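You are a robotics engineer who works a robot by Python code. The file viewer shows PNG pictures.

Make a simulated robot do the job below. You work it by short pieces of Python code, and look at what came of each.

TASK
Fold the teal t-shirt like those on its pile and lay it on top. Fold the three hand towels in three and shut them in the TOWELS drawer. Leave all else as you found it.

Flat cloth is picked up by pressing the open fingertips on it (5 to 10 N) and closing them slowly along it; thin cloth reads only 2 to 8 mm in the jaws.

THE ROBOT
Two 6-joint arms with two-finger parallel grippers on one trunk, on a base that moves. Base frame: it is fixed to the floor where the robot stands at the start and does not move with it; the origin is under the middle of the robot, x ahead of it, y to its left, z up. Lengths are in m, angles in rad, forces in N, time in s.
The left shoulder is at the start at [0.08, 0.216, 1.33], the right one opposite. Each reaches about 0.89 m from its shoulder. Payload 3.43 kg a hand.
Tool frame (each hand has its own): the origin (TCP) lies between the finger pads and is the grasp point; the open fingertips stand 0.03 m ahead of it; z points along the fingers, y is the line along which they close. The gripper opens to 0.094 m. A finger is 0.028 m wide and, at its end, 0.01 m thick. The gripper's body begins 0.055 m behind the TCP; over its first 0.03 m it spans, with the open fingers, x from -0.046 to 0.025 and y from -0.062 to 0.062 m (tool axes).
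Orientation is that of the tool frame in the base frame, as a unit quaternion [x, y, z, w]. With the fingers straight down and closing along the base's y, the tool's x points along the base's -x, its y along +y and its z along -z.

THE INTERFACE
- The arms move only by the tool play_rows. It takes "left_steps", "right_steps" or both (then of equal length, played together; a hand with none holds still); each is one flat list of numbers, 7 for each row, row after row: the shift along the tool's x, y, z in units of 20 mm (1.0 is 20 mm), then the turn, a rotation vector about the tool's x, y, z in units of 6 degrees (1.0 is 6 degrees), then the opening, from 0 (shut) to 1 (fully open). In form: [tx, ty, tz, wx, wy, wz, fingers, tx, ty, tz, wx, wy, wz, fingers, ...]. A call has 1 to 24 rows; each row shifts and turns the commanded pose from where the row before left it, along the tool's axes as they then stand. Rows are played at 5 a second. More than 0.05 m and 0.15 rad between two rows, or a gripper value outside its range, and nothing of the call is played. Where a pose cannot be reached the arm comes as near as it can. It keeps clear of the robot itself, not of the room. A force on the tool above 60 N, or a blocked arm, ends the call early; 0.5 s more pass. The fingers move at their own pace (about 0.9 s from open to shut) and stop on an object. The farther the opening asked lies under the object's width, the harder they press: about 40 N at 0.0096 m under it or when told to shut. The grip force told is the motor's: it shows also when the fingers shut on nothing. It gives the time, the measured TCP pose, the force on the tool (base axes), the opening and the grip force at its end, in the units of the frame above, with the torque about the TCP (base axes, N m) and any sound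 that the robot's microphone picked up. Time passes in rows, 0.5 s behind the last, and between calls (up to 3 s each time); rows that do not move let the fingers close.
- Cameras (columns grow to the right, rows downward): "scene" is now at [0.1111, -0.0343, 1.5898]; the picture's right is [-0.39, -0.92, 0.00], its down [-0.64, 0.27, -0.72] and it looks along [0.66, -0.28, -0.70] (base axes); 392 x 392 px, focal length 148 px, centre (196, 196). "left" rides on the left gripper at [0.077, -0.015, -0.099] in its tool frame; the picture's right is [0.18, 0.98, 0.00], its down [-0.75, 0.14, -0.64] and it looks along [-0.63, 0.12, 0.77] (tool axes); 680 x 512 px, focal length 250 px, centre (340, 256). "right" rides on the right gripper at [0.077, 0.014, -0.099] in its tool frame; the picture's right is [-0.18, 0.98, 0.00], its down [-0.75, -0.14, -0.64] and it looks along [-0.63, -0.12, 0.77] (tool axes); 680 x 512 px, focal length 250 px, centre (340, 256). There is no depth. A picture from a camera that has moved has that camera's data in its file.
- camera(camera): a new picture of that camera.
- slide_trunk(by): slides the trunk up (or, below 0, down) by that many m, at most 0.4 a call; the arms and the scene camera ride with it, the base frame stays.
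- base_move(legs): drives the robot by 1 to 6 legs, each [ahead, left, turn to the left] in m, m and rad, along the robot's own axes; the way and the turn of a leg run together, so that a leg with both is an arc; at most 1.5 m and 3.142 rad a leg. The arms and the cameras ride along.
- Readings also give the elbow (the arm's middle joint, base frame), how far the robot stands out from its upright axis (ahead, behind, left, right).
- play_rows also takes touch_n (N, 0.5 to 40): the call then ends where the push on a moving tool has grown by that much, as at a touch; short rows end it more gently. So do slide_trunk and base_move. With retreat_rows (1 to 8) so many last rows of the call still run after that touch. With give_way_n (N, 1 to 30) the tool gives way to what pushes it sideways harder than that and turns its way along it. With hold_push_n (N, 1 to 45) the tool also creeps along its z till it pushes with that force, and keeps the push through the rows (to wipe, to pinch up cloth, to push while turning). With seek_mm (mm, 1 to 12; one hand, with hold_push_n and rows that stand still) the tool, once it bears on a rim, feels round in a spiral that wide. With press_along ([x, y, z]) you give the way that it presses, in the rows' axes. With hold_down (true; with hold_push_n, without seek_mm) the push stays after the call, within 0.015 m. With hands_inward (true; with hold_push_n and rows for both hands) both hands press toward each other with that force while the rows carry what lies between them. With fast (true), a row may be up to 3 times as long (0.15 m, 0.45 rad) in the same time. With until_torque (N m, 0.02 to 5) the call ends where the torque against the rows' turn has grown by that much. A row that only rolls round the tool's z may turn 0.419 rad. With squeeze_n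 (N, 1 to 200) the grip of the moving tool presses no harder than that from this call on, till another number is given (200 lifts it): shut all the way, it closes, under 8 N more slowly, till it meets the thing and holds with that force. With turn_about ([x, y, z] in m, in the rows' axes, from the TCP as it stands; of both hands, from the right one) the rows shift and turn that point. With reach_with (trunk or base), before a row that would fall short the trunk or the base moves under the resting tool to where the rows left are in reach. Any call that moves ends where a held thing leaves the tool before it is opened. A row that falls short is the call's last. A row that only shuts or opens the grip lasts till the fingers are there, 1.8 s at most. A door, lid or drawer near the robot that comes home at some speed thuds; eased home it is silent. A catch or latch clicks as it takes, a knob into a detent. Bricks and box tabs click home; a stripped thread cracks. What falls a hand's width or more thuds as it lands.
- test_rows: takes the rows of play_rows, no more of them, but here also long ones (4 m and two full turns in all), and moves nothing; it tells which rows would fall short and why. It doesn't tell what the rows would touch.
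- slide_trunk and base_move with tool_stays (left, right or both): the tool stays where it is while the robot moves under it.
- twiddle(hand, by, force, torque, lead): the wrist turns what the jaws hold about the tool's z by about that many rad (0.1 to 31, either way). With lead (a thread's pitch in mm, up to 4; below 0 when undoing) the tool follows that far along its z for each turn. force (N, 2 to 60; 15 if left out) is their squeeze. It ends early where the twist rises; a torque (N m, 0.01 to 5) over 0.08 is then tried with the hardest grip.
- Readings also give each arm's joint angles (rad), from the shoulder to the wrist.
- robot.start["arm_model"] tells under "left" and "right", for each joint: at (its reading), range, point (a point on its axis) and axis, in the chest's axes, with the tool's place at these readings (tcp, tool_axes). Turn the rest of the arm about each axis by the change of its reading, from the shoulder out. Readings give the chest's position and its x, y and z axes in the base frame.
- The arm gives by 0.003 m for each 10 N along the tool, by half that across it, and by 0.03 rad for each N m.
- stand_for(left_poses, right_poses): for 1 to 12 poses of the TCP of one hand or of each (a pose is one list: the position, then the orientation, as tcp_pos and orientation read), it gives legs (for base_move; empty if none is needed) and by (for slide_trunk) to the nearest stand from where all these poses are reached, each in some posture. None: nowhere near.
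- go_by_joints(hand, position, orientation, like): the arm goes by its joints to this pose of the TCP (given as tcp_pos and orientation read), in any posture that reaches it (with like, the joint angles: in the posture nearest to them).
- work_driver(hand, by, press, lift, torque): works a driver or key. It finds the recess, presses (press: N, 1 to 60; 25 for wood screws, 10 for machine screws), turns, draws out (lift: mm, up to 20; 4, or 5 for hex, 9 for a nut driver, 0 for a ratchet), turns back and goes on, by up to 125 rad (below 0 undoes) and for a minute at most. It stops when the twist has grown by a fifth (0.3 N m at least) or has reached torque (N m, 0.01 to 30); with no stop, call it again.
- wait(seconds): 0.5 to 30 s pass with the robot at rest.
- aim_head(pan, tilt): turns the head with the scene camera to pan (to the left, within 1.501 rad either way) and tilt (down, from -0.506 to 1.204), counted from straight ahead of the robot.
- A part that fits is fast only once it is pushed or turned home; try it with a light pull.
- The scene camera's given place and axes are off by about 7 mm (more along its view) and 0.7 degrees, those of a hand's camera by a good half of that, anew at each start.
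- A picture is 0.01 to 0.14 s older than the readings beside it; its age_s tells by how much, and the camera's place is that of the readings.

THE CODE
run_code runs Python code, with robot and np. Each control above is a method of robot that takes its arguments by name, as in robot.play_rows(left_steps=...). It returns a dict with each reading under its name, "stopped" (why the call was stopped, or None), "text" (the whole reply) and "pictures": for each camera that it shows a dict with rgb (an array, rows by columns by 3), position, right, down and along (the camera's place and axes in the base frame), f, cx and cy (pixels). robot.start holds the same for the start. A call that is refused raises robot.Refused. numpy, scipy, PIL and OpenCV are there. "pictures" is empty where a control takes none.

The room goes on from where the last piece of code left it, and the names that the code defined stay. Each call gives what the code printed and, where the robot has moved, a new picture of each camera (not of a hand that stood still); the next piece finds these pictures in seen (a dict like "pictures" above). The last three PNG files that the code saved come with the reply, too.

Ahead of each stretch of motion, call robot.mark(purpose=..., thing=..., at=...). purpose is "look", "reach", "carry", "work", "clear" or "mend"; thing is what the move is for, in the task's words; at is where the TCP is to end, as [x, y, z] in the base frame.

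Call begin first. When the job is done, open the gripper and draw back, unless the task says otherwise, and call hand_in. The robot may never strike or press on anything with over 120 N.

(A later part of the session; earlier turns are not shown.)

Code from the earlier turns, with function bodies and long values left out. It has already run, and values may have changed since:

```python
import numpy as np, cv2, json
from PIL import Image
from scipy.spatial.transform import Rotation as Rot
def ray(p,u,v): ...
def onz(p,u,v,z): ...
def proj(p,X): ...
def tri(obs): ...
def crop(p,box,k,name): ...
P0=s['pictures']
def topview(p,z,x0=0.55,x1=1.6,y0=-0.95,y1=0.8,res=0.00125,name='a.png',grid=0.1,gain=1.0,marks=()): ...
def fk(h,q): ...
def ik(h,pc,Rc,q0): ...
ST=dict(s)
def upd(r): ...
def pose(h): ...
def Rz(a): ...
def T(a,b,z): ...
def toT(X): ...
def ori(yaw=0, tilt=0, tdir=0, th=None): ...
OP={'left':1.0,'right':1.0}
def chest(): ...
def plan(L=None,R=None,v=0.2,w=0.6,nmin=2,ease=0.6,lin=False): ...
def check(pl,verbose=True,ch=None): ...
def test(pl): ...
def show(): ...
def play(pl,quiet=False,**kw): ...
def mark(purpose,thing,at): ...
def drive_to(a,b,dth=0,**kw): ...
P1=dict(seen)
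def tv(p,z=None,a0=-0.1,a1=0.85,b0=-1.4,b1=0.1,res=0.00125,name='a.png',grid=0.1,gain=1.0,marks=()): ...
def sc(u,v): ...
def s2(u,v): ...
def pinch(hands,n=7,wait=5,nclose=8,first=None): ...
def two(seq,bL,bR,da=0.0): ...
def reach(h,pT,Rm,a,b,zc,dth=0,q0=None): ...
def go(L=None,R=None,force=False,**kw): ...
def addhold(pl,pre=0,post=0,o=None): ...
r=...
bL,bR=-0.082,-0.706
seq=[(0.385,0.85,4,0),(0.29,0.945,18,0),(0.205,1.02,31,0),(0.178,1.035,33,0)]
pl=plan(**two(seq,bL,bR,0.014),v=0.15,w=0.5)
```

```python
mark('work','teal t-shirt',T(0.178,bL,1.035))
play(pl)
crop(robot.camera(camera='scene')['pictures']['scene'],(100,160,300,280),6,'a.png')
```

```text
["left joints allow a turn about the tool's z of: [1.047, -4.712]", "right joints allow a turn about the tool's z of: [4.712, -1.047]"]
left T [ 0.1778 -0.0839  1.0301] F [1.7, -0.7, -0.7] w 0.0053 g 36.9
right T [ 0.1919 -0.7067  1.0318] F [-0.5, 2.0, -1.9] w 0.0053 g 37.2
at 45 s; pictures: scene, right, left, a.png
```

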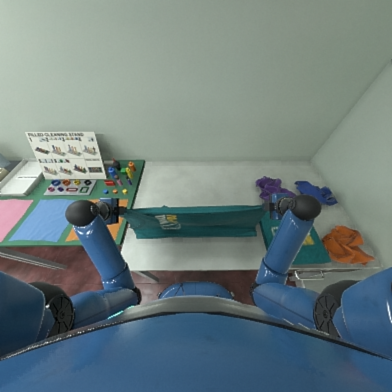

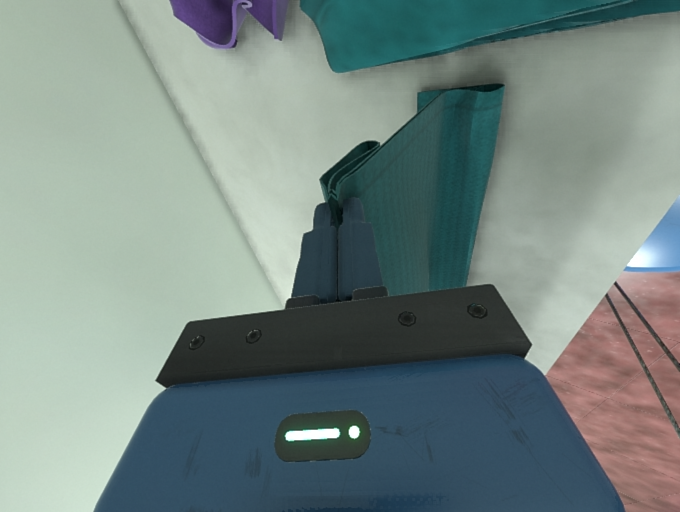

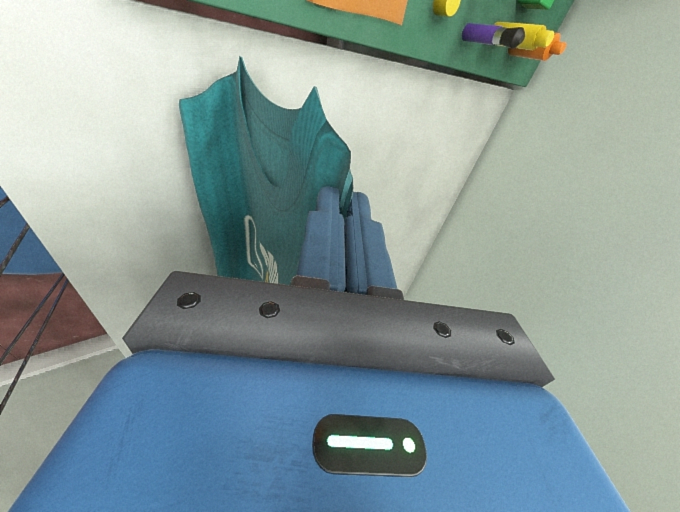

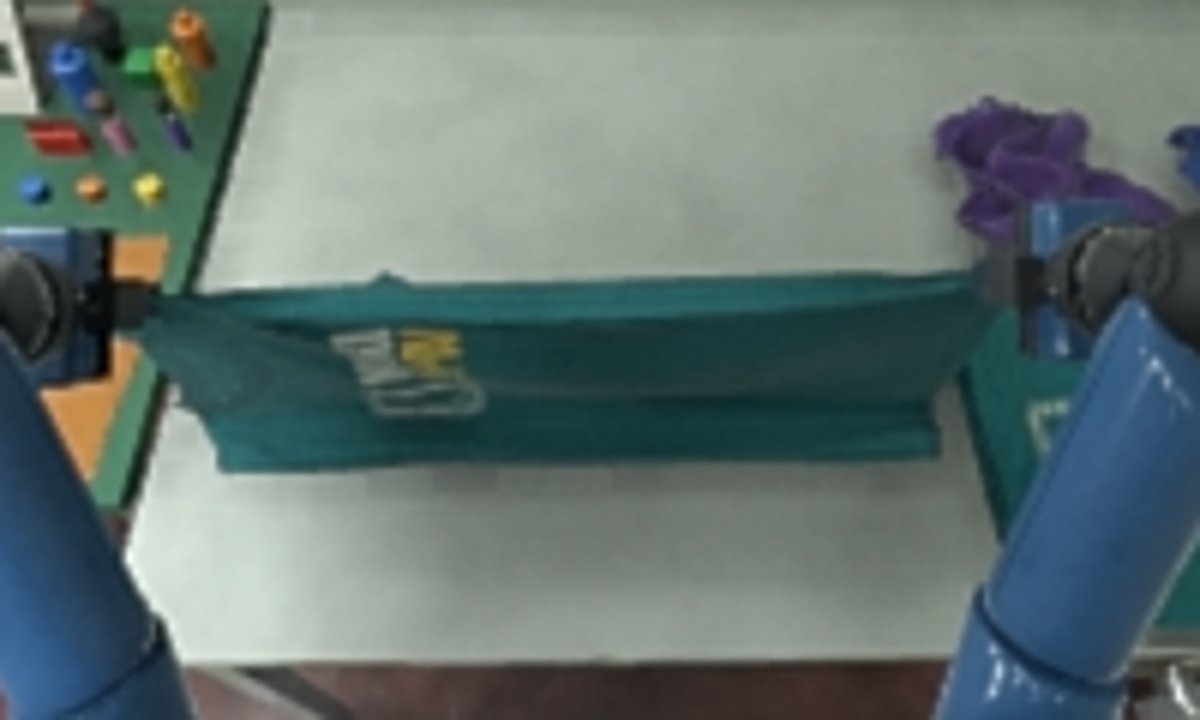

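```python
seq=[(0.186,1.052,37,0),(0.205,1.035,33,0),(0.235,0.995,26,0),(0.31,0.915,13,0),(0.385,0.84,2,0),(0.408,0.822,0,0)]
pl=plan(**two(seq,bL,bR,0.011),v=0.11,w=0.4)
if check(pl):
    mark('work','teal t-shirt',T(0.408,bL,0.822))
    play(pl)
    tv(robot.camera(camera='scene')['pictures']['scene'],0.785,b0=-1.15,res=0.001,a0=-0.05,a1=0.75)
```

```text
left rows 18 maxerr 0.0000 [] elbow zmin 0.967 maxdq 0.19 qend [ 0.17  0.74  0.    0.75 -0.   -1.5  -1.74]
right rows 18 maxerr 0.0000 [] elbow zmin 0.969 maxdq 0.20 qend [ 0.16  0.8   0.    0.65  0.   -1.45 -1.73]
["left joints allow a turn about the tool's z of: [1.222, -4.712]", "right joints allow a turn about the tool's z of: [4.712, -1.222]"]
left T [ 0.4092 -0.0811  0.8232] F [1.2, -1.7, 0.6] w 0.0051 g 35.5
right T [ 0.4203 -0.708   0.8226] F [-2.0, 0.5, 1.6] w 0.0051 g 35.8
at 50 s; pictures: scene, right, left, a.png
```

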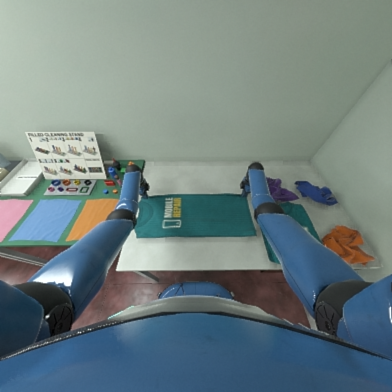

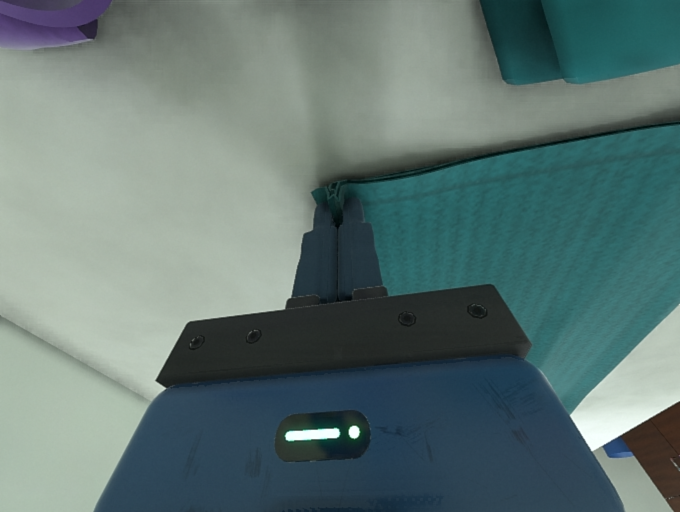

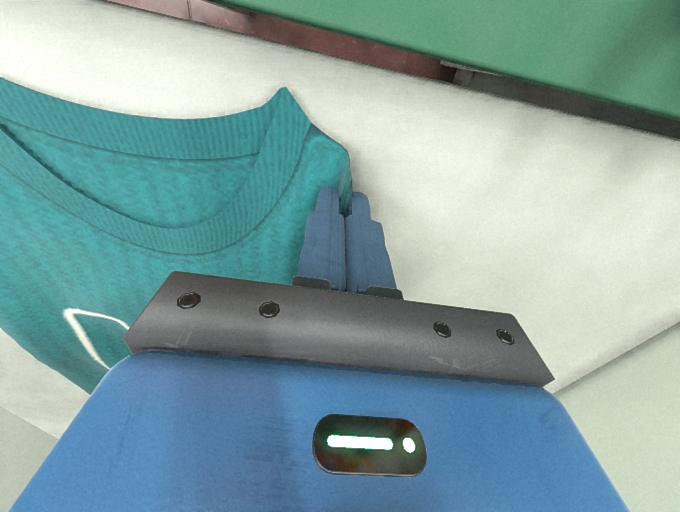

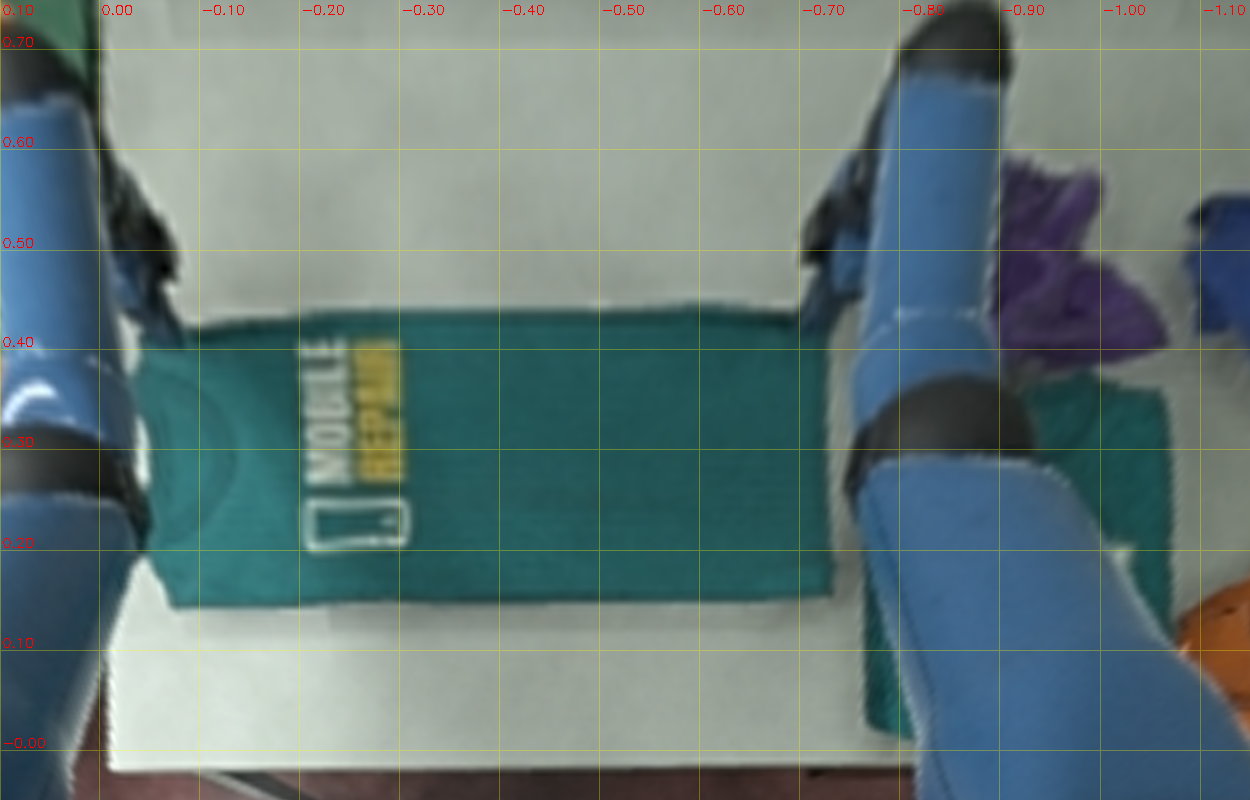

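```python
OP['left']=OP['right']=0.3
bm=-0.383
pl=plan(L=[(T(0.411,-0.081,0.87),ori(-90,2,0),0.35),(T(0.33,-0.19,0.915),ori(-55,10,0),0.55),(T(0.176,bm,0.885),ori(0,3,0),0.68)],
        R=[(T(0.42,-0.708,0.87),ori(90,2,0),0.35),(T(0.415,-0.60,0.915),ori(55,8,0),0.55),(T(0.405,bm,0.885),ori(0,10,0),0.68)],v=0.2,w=0.65)
test(pl)
if check(pl):
    mark('reach','teal t-shirt',T(0.176,bm,0.885))
    play(addhold(pl,pre=3))
```

```text
every row is in reach
left rows 16 maxerr 0.0019 [] elbow zmin 0.977 maxdq 0.20 qend [-0.54  0.15  0.    1.89 -0.03 -2.    0.53]
right rows 16 maxerr 0.0000 [] elbow zmin 1.057 maxdq 0.18 qend [-0.4   0.72  0.    0.99 -0.07 -1.54  0.4 ]
["left joints allow a turn about the tool's z of: [3.491, -1.047]", "right joints allow a turn about the tool's z of: [2.618, -3.316]"]
left T [ 0.1762 -0.3819  0.8851] F [1.4, 0.4, 0.6] w 0.0638 g 0.0
right T [ 0.4068 -0.3833  0.883 ] F [-2.8, 1.0, 1.3] w 0.064 g 0.0
at 55 s; pictures: scene, right, left
```

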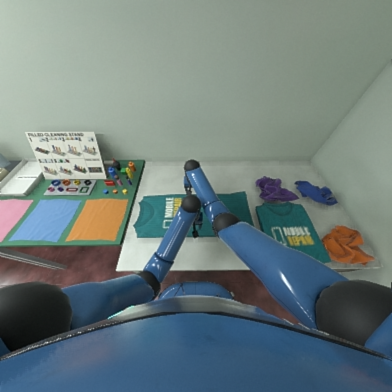

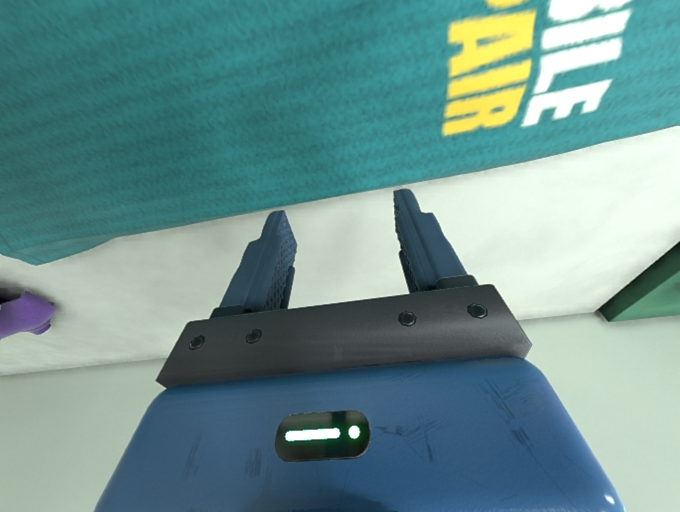

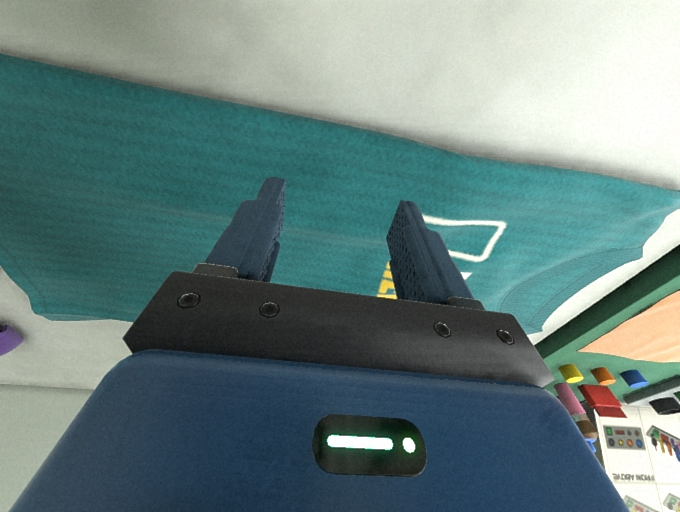

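```python
P2=dict(seen)
tv(seen['scene'],0.787,b0=-1.15,res=0.001,a0=-0.05,a1=0.65)
tv(seen['left'],0.787,a0=0.05,a1=0.55,b0=-0.8,b1=0.05,res=0.0008,name='b.png',grid=0.05)
tv(seen['right'],0.787,a0=0.15,a1=0.55,b0=-0.8,b1=0.05,res=0.0008,name='c.png',grid=0.05);
```

```text
at 55 s; pictures: a.png, b.png, c.png
```

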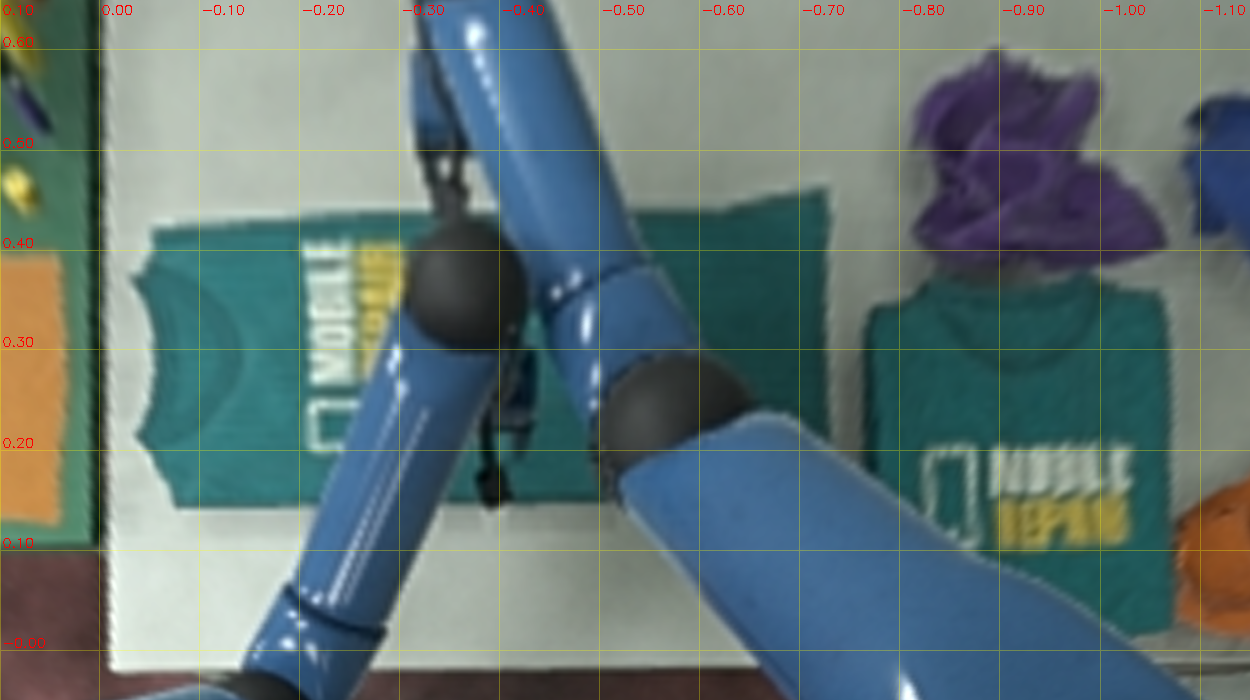

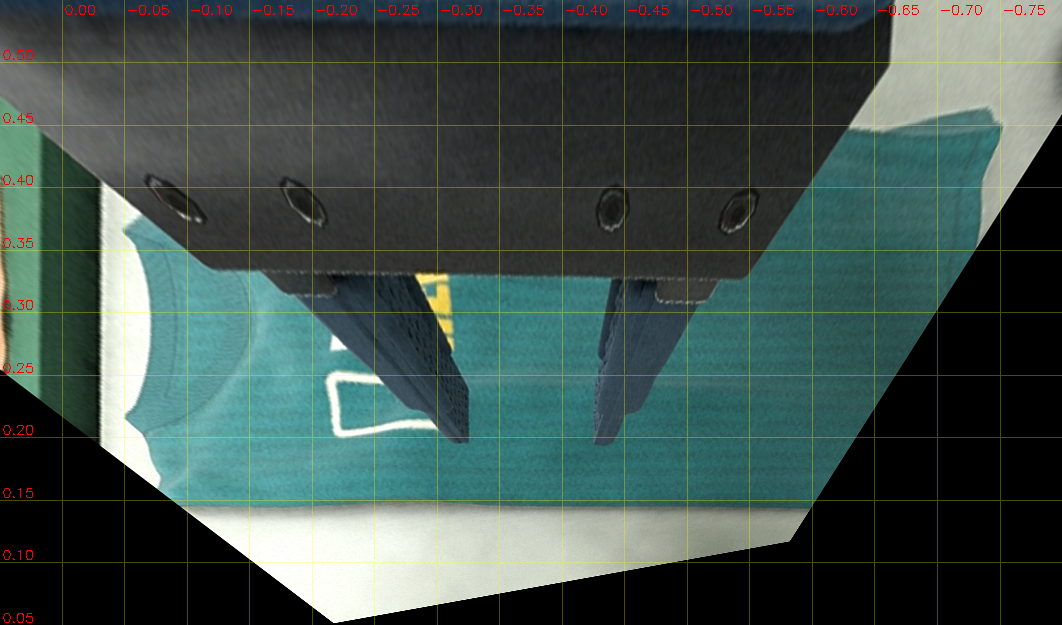

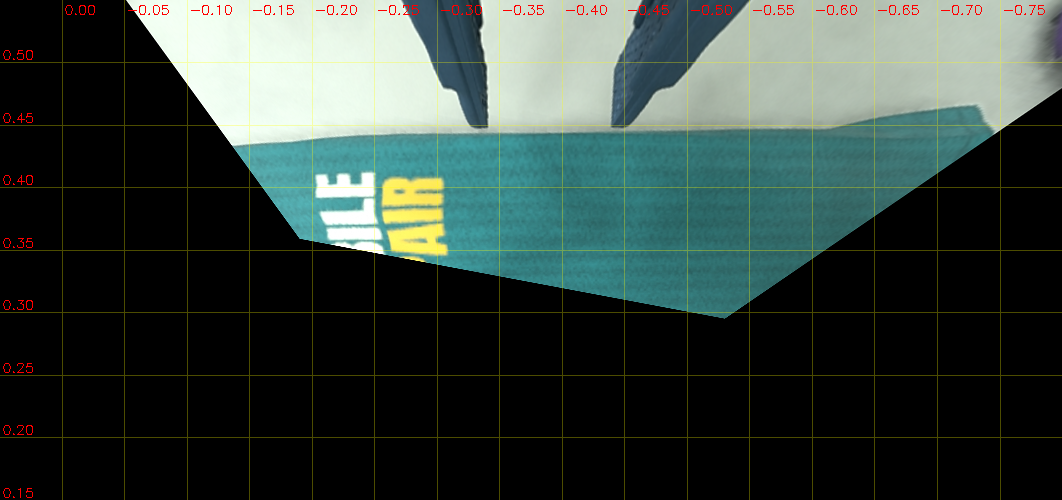

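```python
A=[tv(p,0.815,a0=-0.05,a1=0.45,b0=-1.12,b1=-0.68,res=0.001,name='t%d.png'%i,grid=0.05) for i,p in enumerate([P0['scene'],P1['scene'],P2['scene']])]
Image.fromarray(np.hstack([np.array(Image.open('t%d.png'%i)) for i in range(3)])).save('a.png')
import os
for i in range(3): os.remove('t%d.png'%i)
mark('reach','teal t-shirt',T(0.172,bm,0.818))
r=go(L=[(T(0.172,bm,0.826),ori(0))],R=[(T(0.409,bm,0.826),ori(0,10,0))],v=0.12)
if r and not r['stopped']:
    mark('work','teal t-shirt',T(0.172,bm,0.815))
    r=pinch(['left','right'],n=9,wait=5)
```

```text
left rows 5 maxerr 0.0005 [] elbow zmin 0.975 maxdq 0.05 qend [-0.53  0.13  0.    1.74 -0.   -1.86  0.53]
right rows 5 maxerr 0.0000 [] elbow zmin 1.084 maxdq 0.08 qend [-0.4   0.76  0.    0.73 -0.07 -1.33  0.41]
["left joints allow a turn about the tool's z of: [3.491, -2.443]", "right joints allow a turn about the tool's z of: [2.443, -3.316]"]
left T [ 0.1712 -0.3828  0.8261] F [0.7, -1.0, 1.5] w 0.0638 g 0.1
right T [ 0.4087 -0.3832  0.8263] F [-1.6, 0.7, 0.5] w 0.064 g 0.0
["left joints allow a turn about the tool's z of: [3.491, -2.443]", "right joints allow a turn about the tool's z of: [2.443, -3.316]"]
left T [ 0.171  -0.3841  0.8144] F [1.1, -2.4, 9.2] w 0.0073 g 31.2
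right T [ 0.4119 -0.3825  0.8167] F [-2.8, 0.4, 9.8] w 0.0088 g 31.8
at 62 s; pictures: scene, right, left, a.png
```

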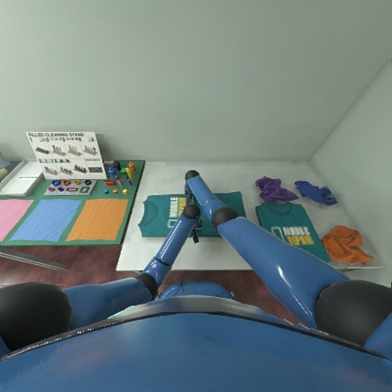

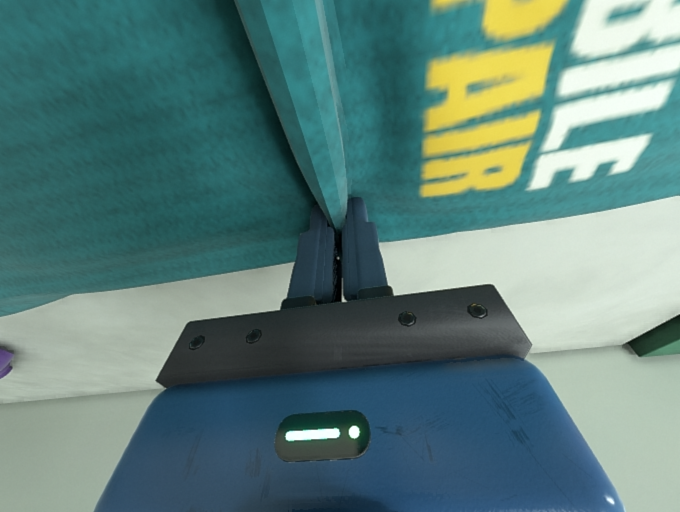

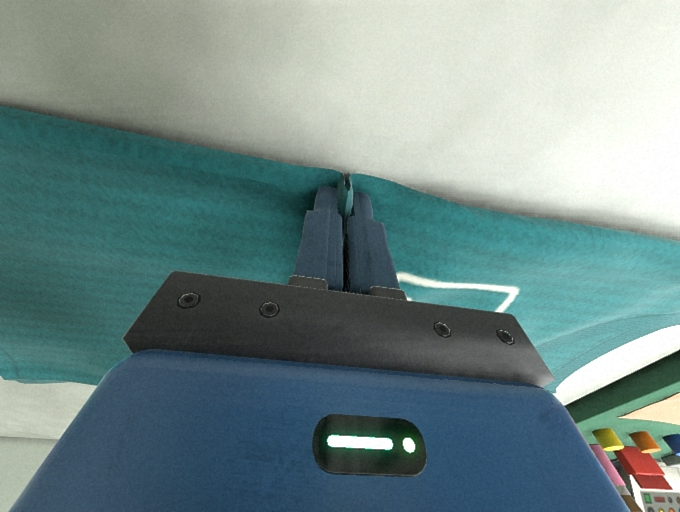

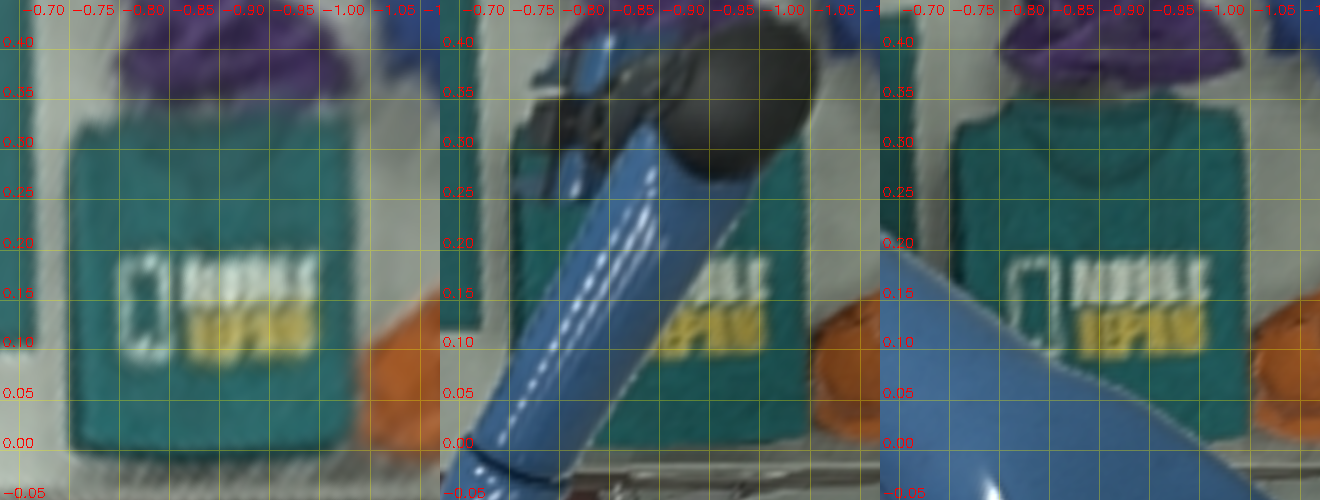

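```python
mark('carry','teal t-shirt',T(0.20,bm,1.16))
r=upd(robot.slide_trunk(by=0.175));print(r['stopped'],ST['chest position']);show()
pl=plan(L=[(T(0.185,bm,1.08),ori(0,12,0)),(T(0.205,bm,1.165),ori(0,22,0))],R=[(T(0.427,bm,1.08),ori(0,15,0)),(T(0.444,bm,1.167),ori(0,20,0))],v=0.15)
test(pl)
if check(pl): play(pl)
```

```text
None [0.5142, 0.1493, 1.5053]
left T [ 0.1713 -0.3833  0.9851] F [0.2, 0.5, -0.1] w 0.0073 g 31.3
right T [ 0.411  -0.3826  0.9852] F [-1.5, -1.3, -1.7] w 0.0086 g 31.7
left hand would fall short: row 7, 8, 9 (row 7: the arm would meet the other arm; short by 0.021 m and 0.035 rad; no clear posture reaches the last pose from here; it does with the base -0.071 m ahead and -0.071 to the left; it does with the tool turned by [-0.244, -0.052, -0.105] rad about the base axes; with reach_with the robot looks for a place from which the rows are in reach)
left rows 9 maxerr 0.0017 [] elbow zmin 1.149 maxdq 0.08 qend [-0.6   0.2   0.    2.15 -0.23 -2.01  0.46]
right rows 9 maxerr 0.0000 [] elbow zmin 1.262 maxdq 0.11 qend [-0.4   0.78  0.    1.17 -0.13 -1.63  0.37]
['left hand out of reach, approached as far as the arm can: row 7 (row 7: the arm would meet the other arm; short by 0.021 m and 0.035 rad)', "left joints allow a turn about the tool's z of: [3.316, -0.698]", "right joints allow a turn about the tool's z of: [2.618, -3.316]"]
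left T [ 0.1935 -0.3829  1.12  ] F [1.3, -0.8, -0.6] w 0.007 g 30.8
right T [ 0.4392 -0.3834  1.1415] F [-2.3, -0.3, -0.7] w 0.0086 g 30.9
at 67 s; pictures: scene, right, left
```

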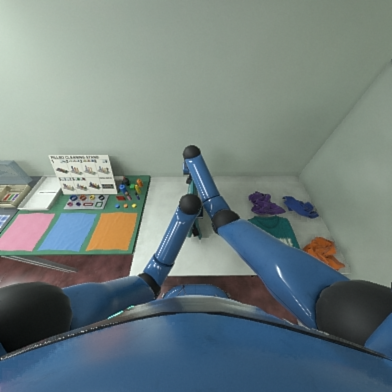

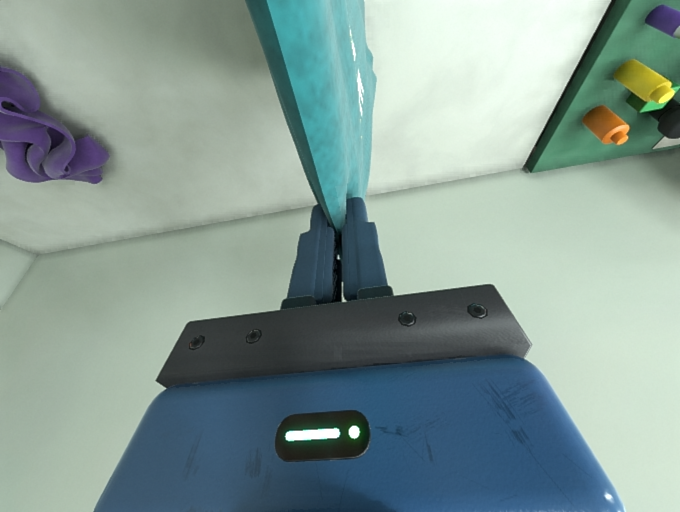

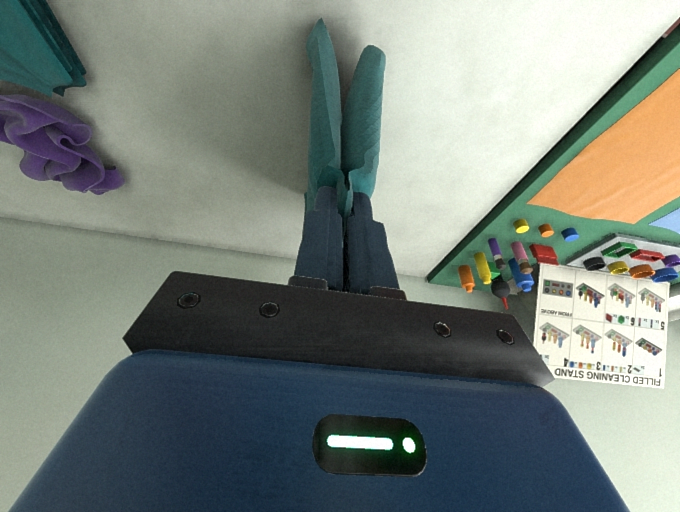

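```python
def tested(pl):
    n=len(next(iter(pl.values()))['rows']);k=int(np.ceil(n/24))
    if k==1: rows={h:d['rows'] for h,d in pl.items()}
    else:
        rows={}
        for h,d in pl.items():
            idx=np.unique(np.linspace(0,n,25).round().astype(int));rr=[]
            idx=np.clip(idx,0,len(d['P'])-1)
            for i,j in zip(idx[:-1],idx[1:]):
                rr.append(np.r_[d['R'][i].T@(d['P'][j]-d['P'][i])/0.02,np.degrees(Rot.from_matrix(d['R'][i].T@d['R'][j]).as_rotvec())/6,np.clip(d['O'][j],0,1)])
            rows[h]=np.array(rr)
    t=robot.test_rows(**{h+'_steps':[float(x) for x in r.ravel()] for h,r in rows.items()})['text']
    ok='every row is in reach' in t
    if not ok: print(t)
    return ok
def go(L=None,R=None,force=False,pre=0,post=0,dry=False,**kw):
    pk={k:kw.pop(k) for k in('v','w','ease','lin','nmin') if k in kw}
    pl=plan(L=L,R=R,**pk)
    c=check(pl);t=tested(pl)
    if dry: return c and t
    if (c and t) or force: return play(addhold(pl,pre,post),**kw)
    print('NOT PLAYED');return None
_play=play
def play(pl,quiet=False,**kw):
    n=len(next(iter(pl.values()))['rows']);k=int(np.ceil(n/24));cuts=np.linspace(0,n,k+1).astype(int)
    for i,j in zip(cuts[:-1],cuts[1:]):
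        r=upd(robot.play_rows(**{h+'_steps':[float(x) for x in d['rows'][i:j].ravel()] for h,d in pl.items()},**kw))
        for h,d in pl.items(): OP[h]=float(d['rows'][j-1][6])
        extra=[l for l in r['text'].split('\n') if not any(l.startswith(x) for x in('clock','left_','right_','trunk','robot x','stands','chest','head')) and 'joints allow' not in l]
        if extra: print(extra)
        if r['stopped']: print('STOPPED',r['stopped']);break
        if any('out of reach' in l for l in extra): r['short']=True;break
    if not quiet: show()
    return r
hs=0.1218
L=[];R=[]
for ang,ca,cb,z,t in[(12,0.32,-0.383,1.155,21),(30,0.325,-0.385,1.185,25),(50,0.325,-0.388,1.2,28),(70,0.325,-0.392,1.205,30),(90,0.325,-0.396,1.205,30)]:
    d=np.array([np.cos(np.radians(ang)),-np.sin(np.radians(ang))])
    L.append((T(ca-hs*d[0],cb-hs*d[1],z),ori(-ang,t,0)));R.append((T(ca+hs*d[0],cb+hs*d[1],z),ori(-ang,t,0)))
mark('carry','teal t-shirt',L[-1][0])
r=go(L,R,v=0.12,w=0.45,ease=1.0)
```

```text
left rows 22 maxerr 0.0035 [6, 7] elbow zmin 1.152 maxdq 0.12 qend [-0.23  0.35  0.    2.04 -0.12 -1.87 -1.4 ]
right rows 22 maxerr 0.0000 [] elbow zmin 1.177 maxdq 0.09 qend [-0.24  0.35  0.    2.04 -0.12 -1.87  1.74]
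left hand would fall short: row 6 (row 6: joint 5 at its end (1 is at the shoulder); short by 0.016 m and 0.087 rad; another posture of the arm reaches the last pose; with reach_with the robot looks for a place from which the rows are in reach)
NOT PLAYED
at 67 s; pictures: scene
```

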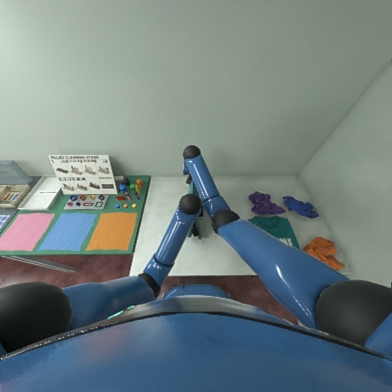

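```python
L=[];R=[]
for ang,ca,cb,z,t in[(12,0.325,-0.383,1.15,22),(30,0.335,-0.385,1.18,28),(50,0.335,-0.388,1.2,31),(70,0.335,-0.392,1.205,31),(90,0.335,-0.396,1.205,30)]:
    d=np.array([np.cos(np.radians(ang)),-np.sin(np.radians(ang))])
    L.append((T(ca-hs*d[0],cb-hs*d[1],z),ori(-ang,t,0)));R.append((T(ca+hs*d[0],cb+hs*d[1],z),ori(-ang,t,0)))
r=go(L,R,v=0.12,w=0.45,ease=1.0)
if r: crop(robot.camera(camera='scene')['pictures']['scene'],(130,150,330,290),6,'a.png')
```

```text
left rows 22 maxerr 0.0000 [] elbow zmin 1.151 maxdq 0.11 qend [-0.23  0.37  0.    2.   -0.12 -1.86 -1.41]
right rows 22 maxerr 0.0000 [] elbow zmin 1.180 maxdq 0.09 qend [-0.23  0.37  0.    2.   -0.12 -1.86  1.74]
left T [ 0.3355 -0.274   1.2052] F [1.0, -0.9, -0.2] w 0.0068 g 29.9
right T [ 0.3359 -0.5176  1.2054] F [-0.2, 0.8, -1.6] w 0.0081 g 30.2
at 73 s; pictures: scene, right, left, a.png
```

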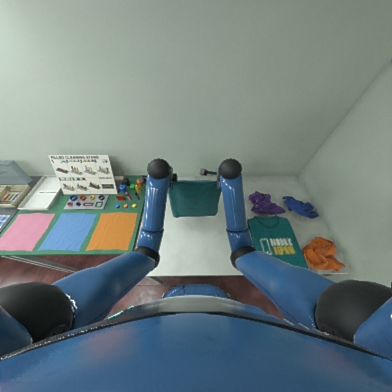

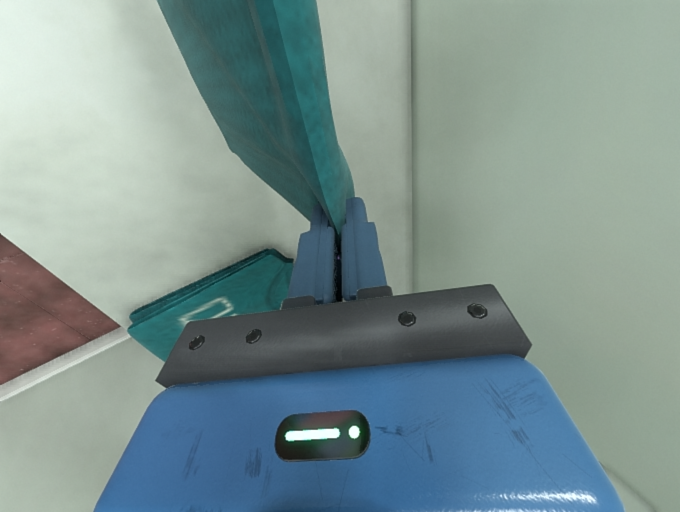

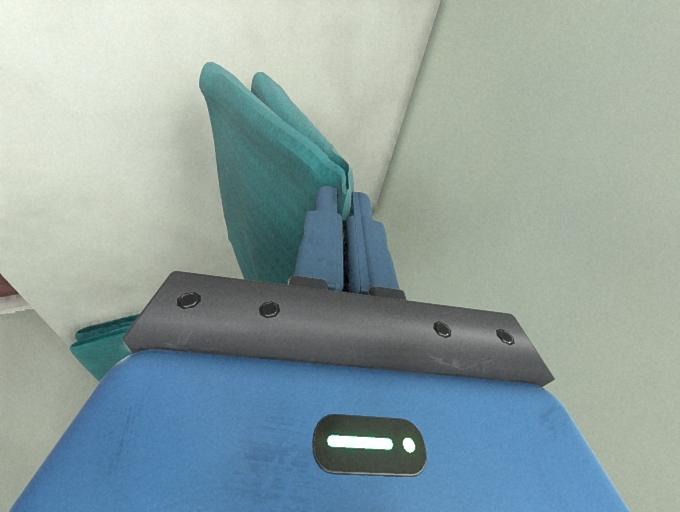

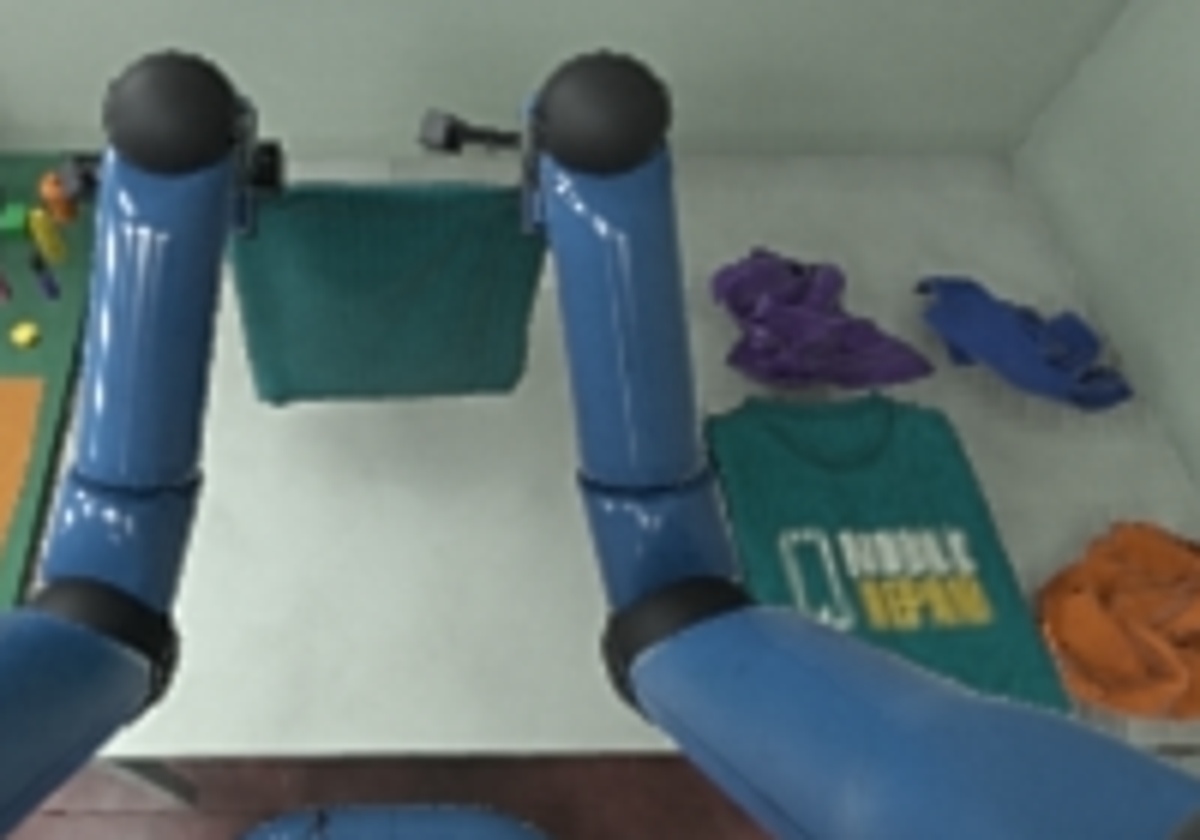

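```python
for pT,t in[((0.34,-1.02,1.2),30),((0.0,-1.02,0.86),35),((-0.02,-1.02,0.89),35),((0.0,-1.02,0.86),45)]:
    print(pT,t,reach('right',pT,ori(-90,t,0),-0.37,-0.90,1.505,q0=np.array(ST['right_joint angles'])))
mark('carry','teal t-shirt',T(0.215,-0.78,1.205))
drive_to(-0.37,-0.90);show()
r=upd(robot.wait(seconds=1.0))
crop(robot.camera(camera='scene')['pictures']['scene'],(100,140,300,290),6,'a.png')
```

```text
(0.34, -1.02, 1.2) 30 (array([-0.18,  0.65,  0.  ,  1.49, -0.09, -1.62,  1.72]), np.float64(0.0), array([ 0.32, -0.17, -0.27]))
(0.0, -1.02, 0.86) 35 (array([-0.51, -0.37,  0.  ,  1.65, -0.41, -0.77,  2.3 ]), np.float64(0.0), array([-0.  , -0.26, -0.35]))
(-0.02, -1.02, 0.89) 35 (array([-0.56, -0.44,  0.  ,  1.8 , -0.41, -0.86,  2.32]), np.float64(0.0), array([-0.02, -0.28, -0.34]))
(0.0, -1.02, 0.86) 45 (array([-0.58, -0.4 ,  0.  ,  1.59, -0.73, -0.63,  2.63]), np.float64(0.0), array([-0.01, -0.27, -0.35]))
base [-0.3623 -0.9013  0.    ] 0.007000000000000006 None [0.61, 0.4, 0.34, 0.37]
left T [ 0.219  -0.7753  1.2045] F [1.1, -1.2, 0.1] w 0.0068 g 29.8
right T [ 0.2208 -1.0188  1.2052] F [-1.8, 0.4, 1.2] w 0.0081 g 30.4
at 79 s; pictures: scene, right, left, a.png
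```

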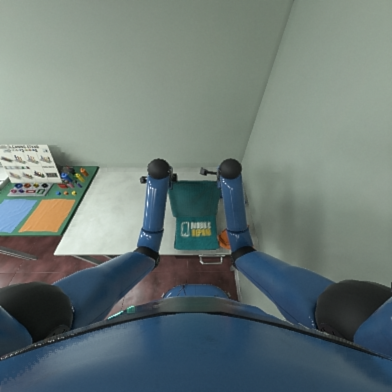

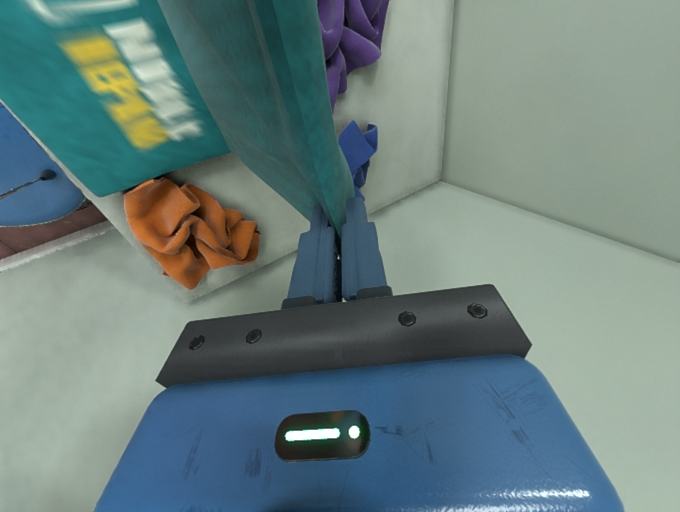

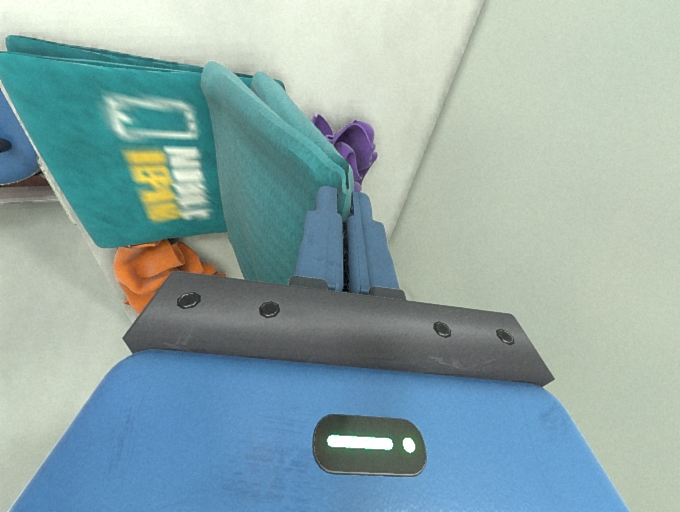

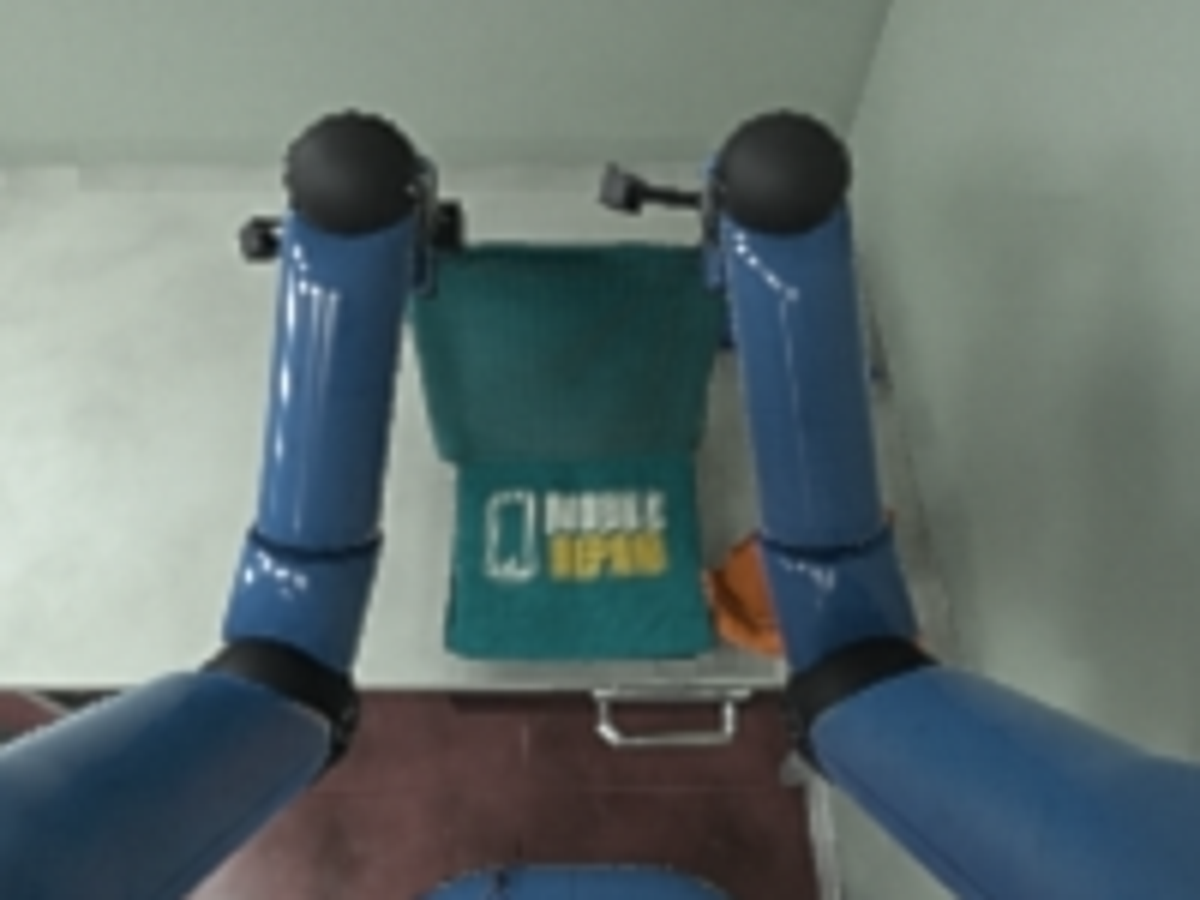

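```python
P3=dict(seen);S,Lc,Rc_=P3['scene'],P3['left'],P3['right']
def sc(u,v): return (S,100+u/6,140+v/6)
for k,o in {'pileNR':[sc(711,650),(Lc,100,247),(Rc_,100,197)],'pileNL':[sc(447,648),(Lc,-2,55)],'hemL':[sc(446,458),(Lc,207,66)],'hemR':[sc(697,452),(Rc_,232,152),(Lc,229,238)],
 'phoneBL':[sc(491,579),(Lc,104,95)],'R':[sc(663,570),(Lc,147,221),(Rc_,139,151)],'E':[sc(663,494),(Lc,211,217),(Rc_,203,129)]}.items():
    X,e=tri(o);print(k,toT(X),e)
tv(Lc,0.82,a0=-0.05,a1=0.45,b0=-1.15,b1=-0.65,res=0.0008,name='b.png',grid=0.05)
tv(Rc_,0.82,a0=-0.05,a1=0.45,b0=-1.35,b1=-0.75,res=0.0008,name='c.png',grid=0.05);
```

```text
pileNR [ 0.0162 -1.046   0.7993] [array([0.4, 0.1]), array([2.8, 0.1]), array([-3.9, -1.6])]
pileNL [ 0.0146 -0.7704  0.8152] [array([ 0.5, -0.3]), array([-4.4, -4.2])]
hemL [ 0.214  -0.7508  0.8502] [array([-0.2,  0.1]), array([1. , 1.5])]
hemR [ 0.2224 -1.0373  0.8436] [array([-0.2,  0.7]), array([-0.3, -0.8]), array([2.5, 1.6])]
phoneBL [ 0.0917 -0.8059  0.8002] [array([-0.1,  0.1]), array([0.8, 0.9])]
R [ 0.0982 -0.9999  0.8073] [array([0.5, 0.4]), array([4.9, 0.9]), array([-5.9, -3.2])]
E [ 0.196  -1.0028  0.8032] [array([ 0.1, -0.3]), array([ 0.7, -0.9]), array([-1.7,  0.8])]
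at 79 s; pictures: b.png, c.png
```

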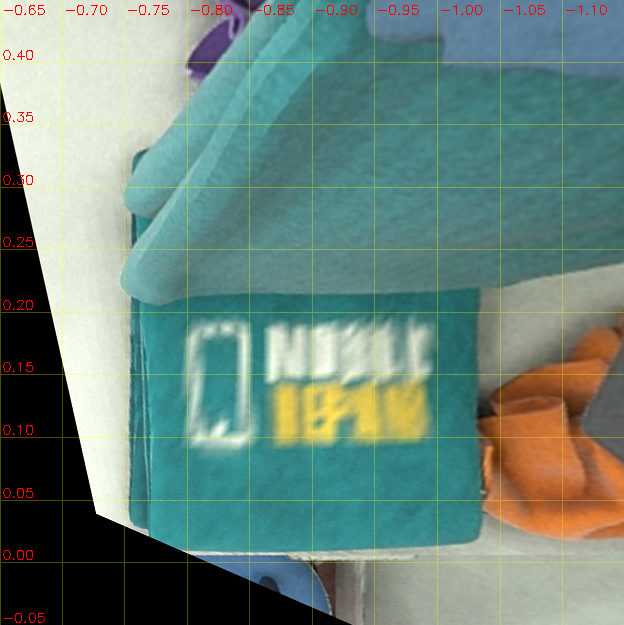

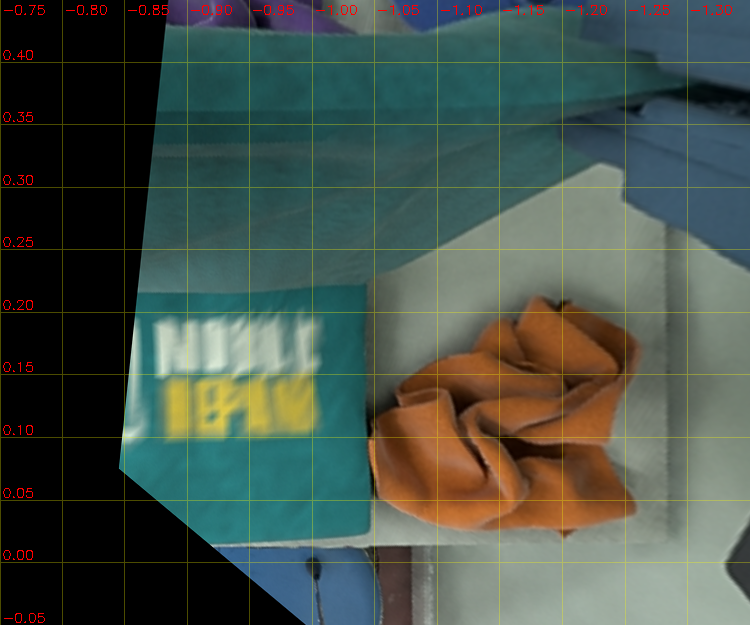

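```python
bL,bR=-0.7835,-1.027
def two2(seq): return dict(L=[(T(a,bL,z),ori(-90,t,0),o) for a,z,t,o in seq],R=[(T(a,bR,z),ori(-90,t,0),o) for a,z,t,o in seq])
mark('carry','teal t-shirt',T(0.012,bL,0.856))
r=go(**two2([(0.35,1.192,30,0)]),v=0.1,ease=1.0,post=2)
if r:
    r=go(**two2([(0.328,1.167,30,0),(0.17,1.015,33,0),(0.04,0.882,37,0),(0.012,0.856,38,0)]),v=0.115,w=0.4)
    crop(robot.camera(camera='scene')['pictures']['scene'],(130,170,270,290),8,'a.png')
```

```text
left rows 11 maxerr 0.0000 [] elbow zmin 1.181 maxdq 0.08 qend [-0.18  0.66  0.    1.44 -0.09 -1.58 -1.42]
right rows 11 maxerr 0.0000 [] elbow zmin 1.180 maxdq 0.08 qend [-0.16  0.65  0.    1.46 -0.08 -1.59  1.72]
left T [ 0.3502 -0.783   1.1923] F [1.6, -1.5, 0.5] w 0.0068 g 29.5
right T [ 0.3499 -1.0264  1.1916] F [-0.8, -0.7, -0.7] w 0.0081 g 30.4
left rows 23 maxerr 0.0000 [] elbow zmin 1.140 maxdq 0.08 qend [-0.51 -0.36  0.    1.61 -0.48 -0.71 -0.78]
right rows 23 maxerr 0.0000 [] elbow zmin 1.140 maxdq 0.08 qend [-0.48 -0.37  0.    1.62 -0.47 -0.7   2.34]
left T [ 0.0111 -0.7817  0.8569] F [3.2, -0.2, 1.5] w 0.0068 g 30.2
right T [ 0.0122 -1.0277  0.8578] F [0.2, 2.0, 2.7] w 0.0084 g 30.4
at 88 s; pictures: scene, right, left, a.png
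```

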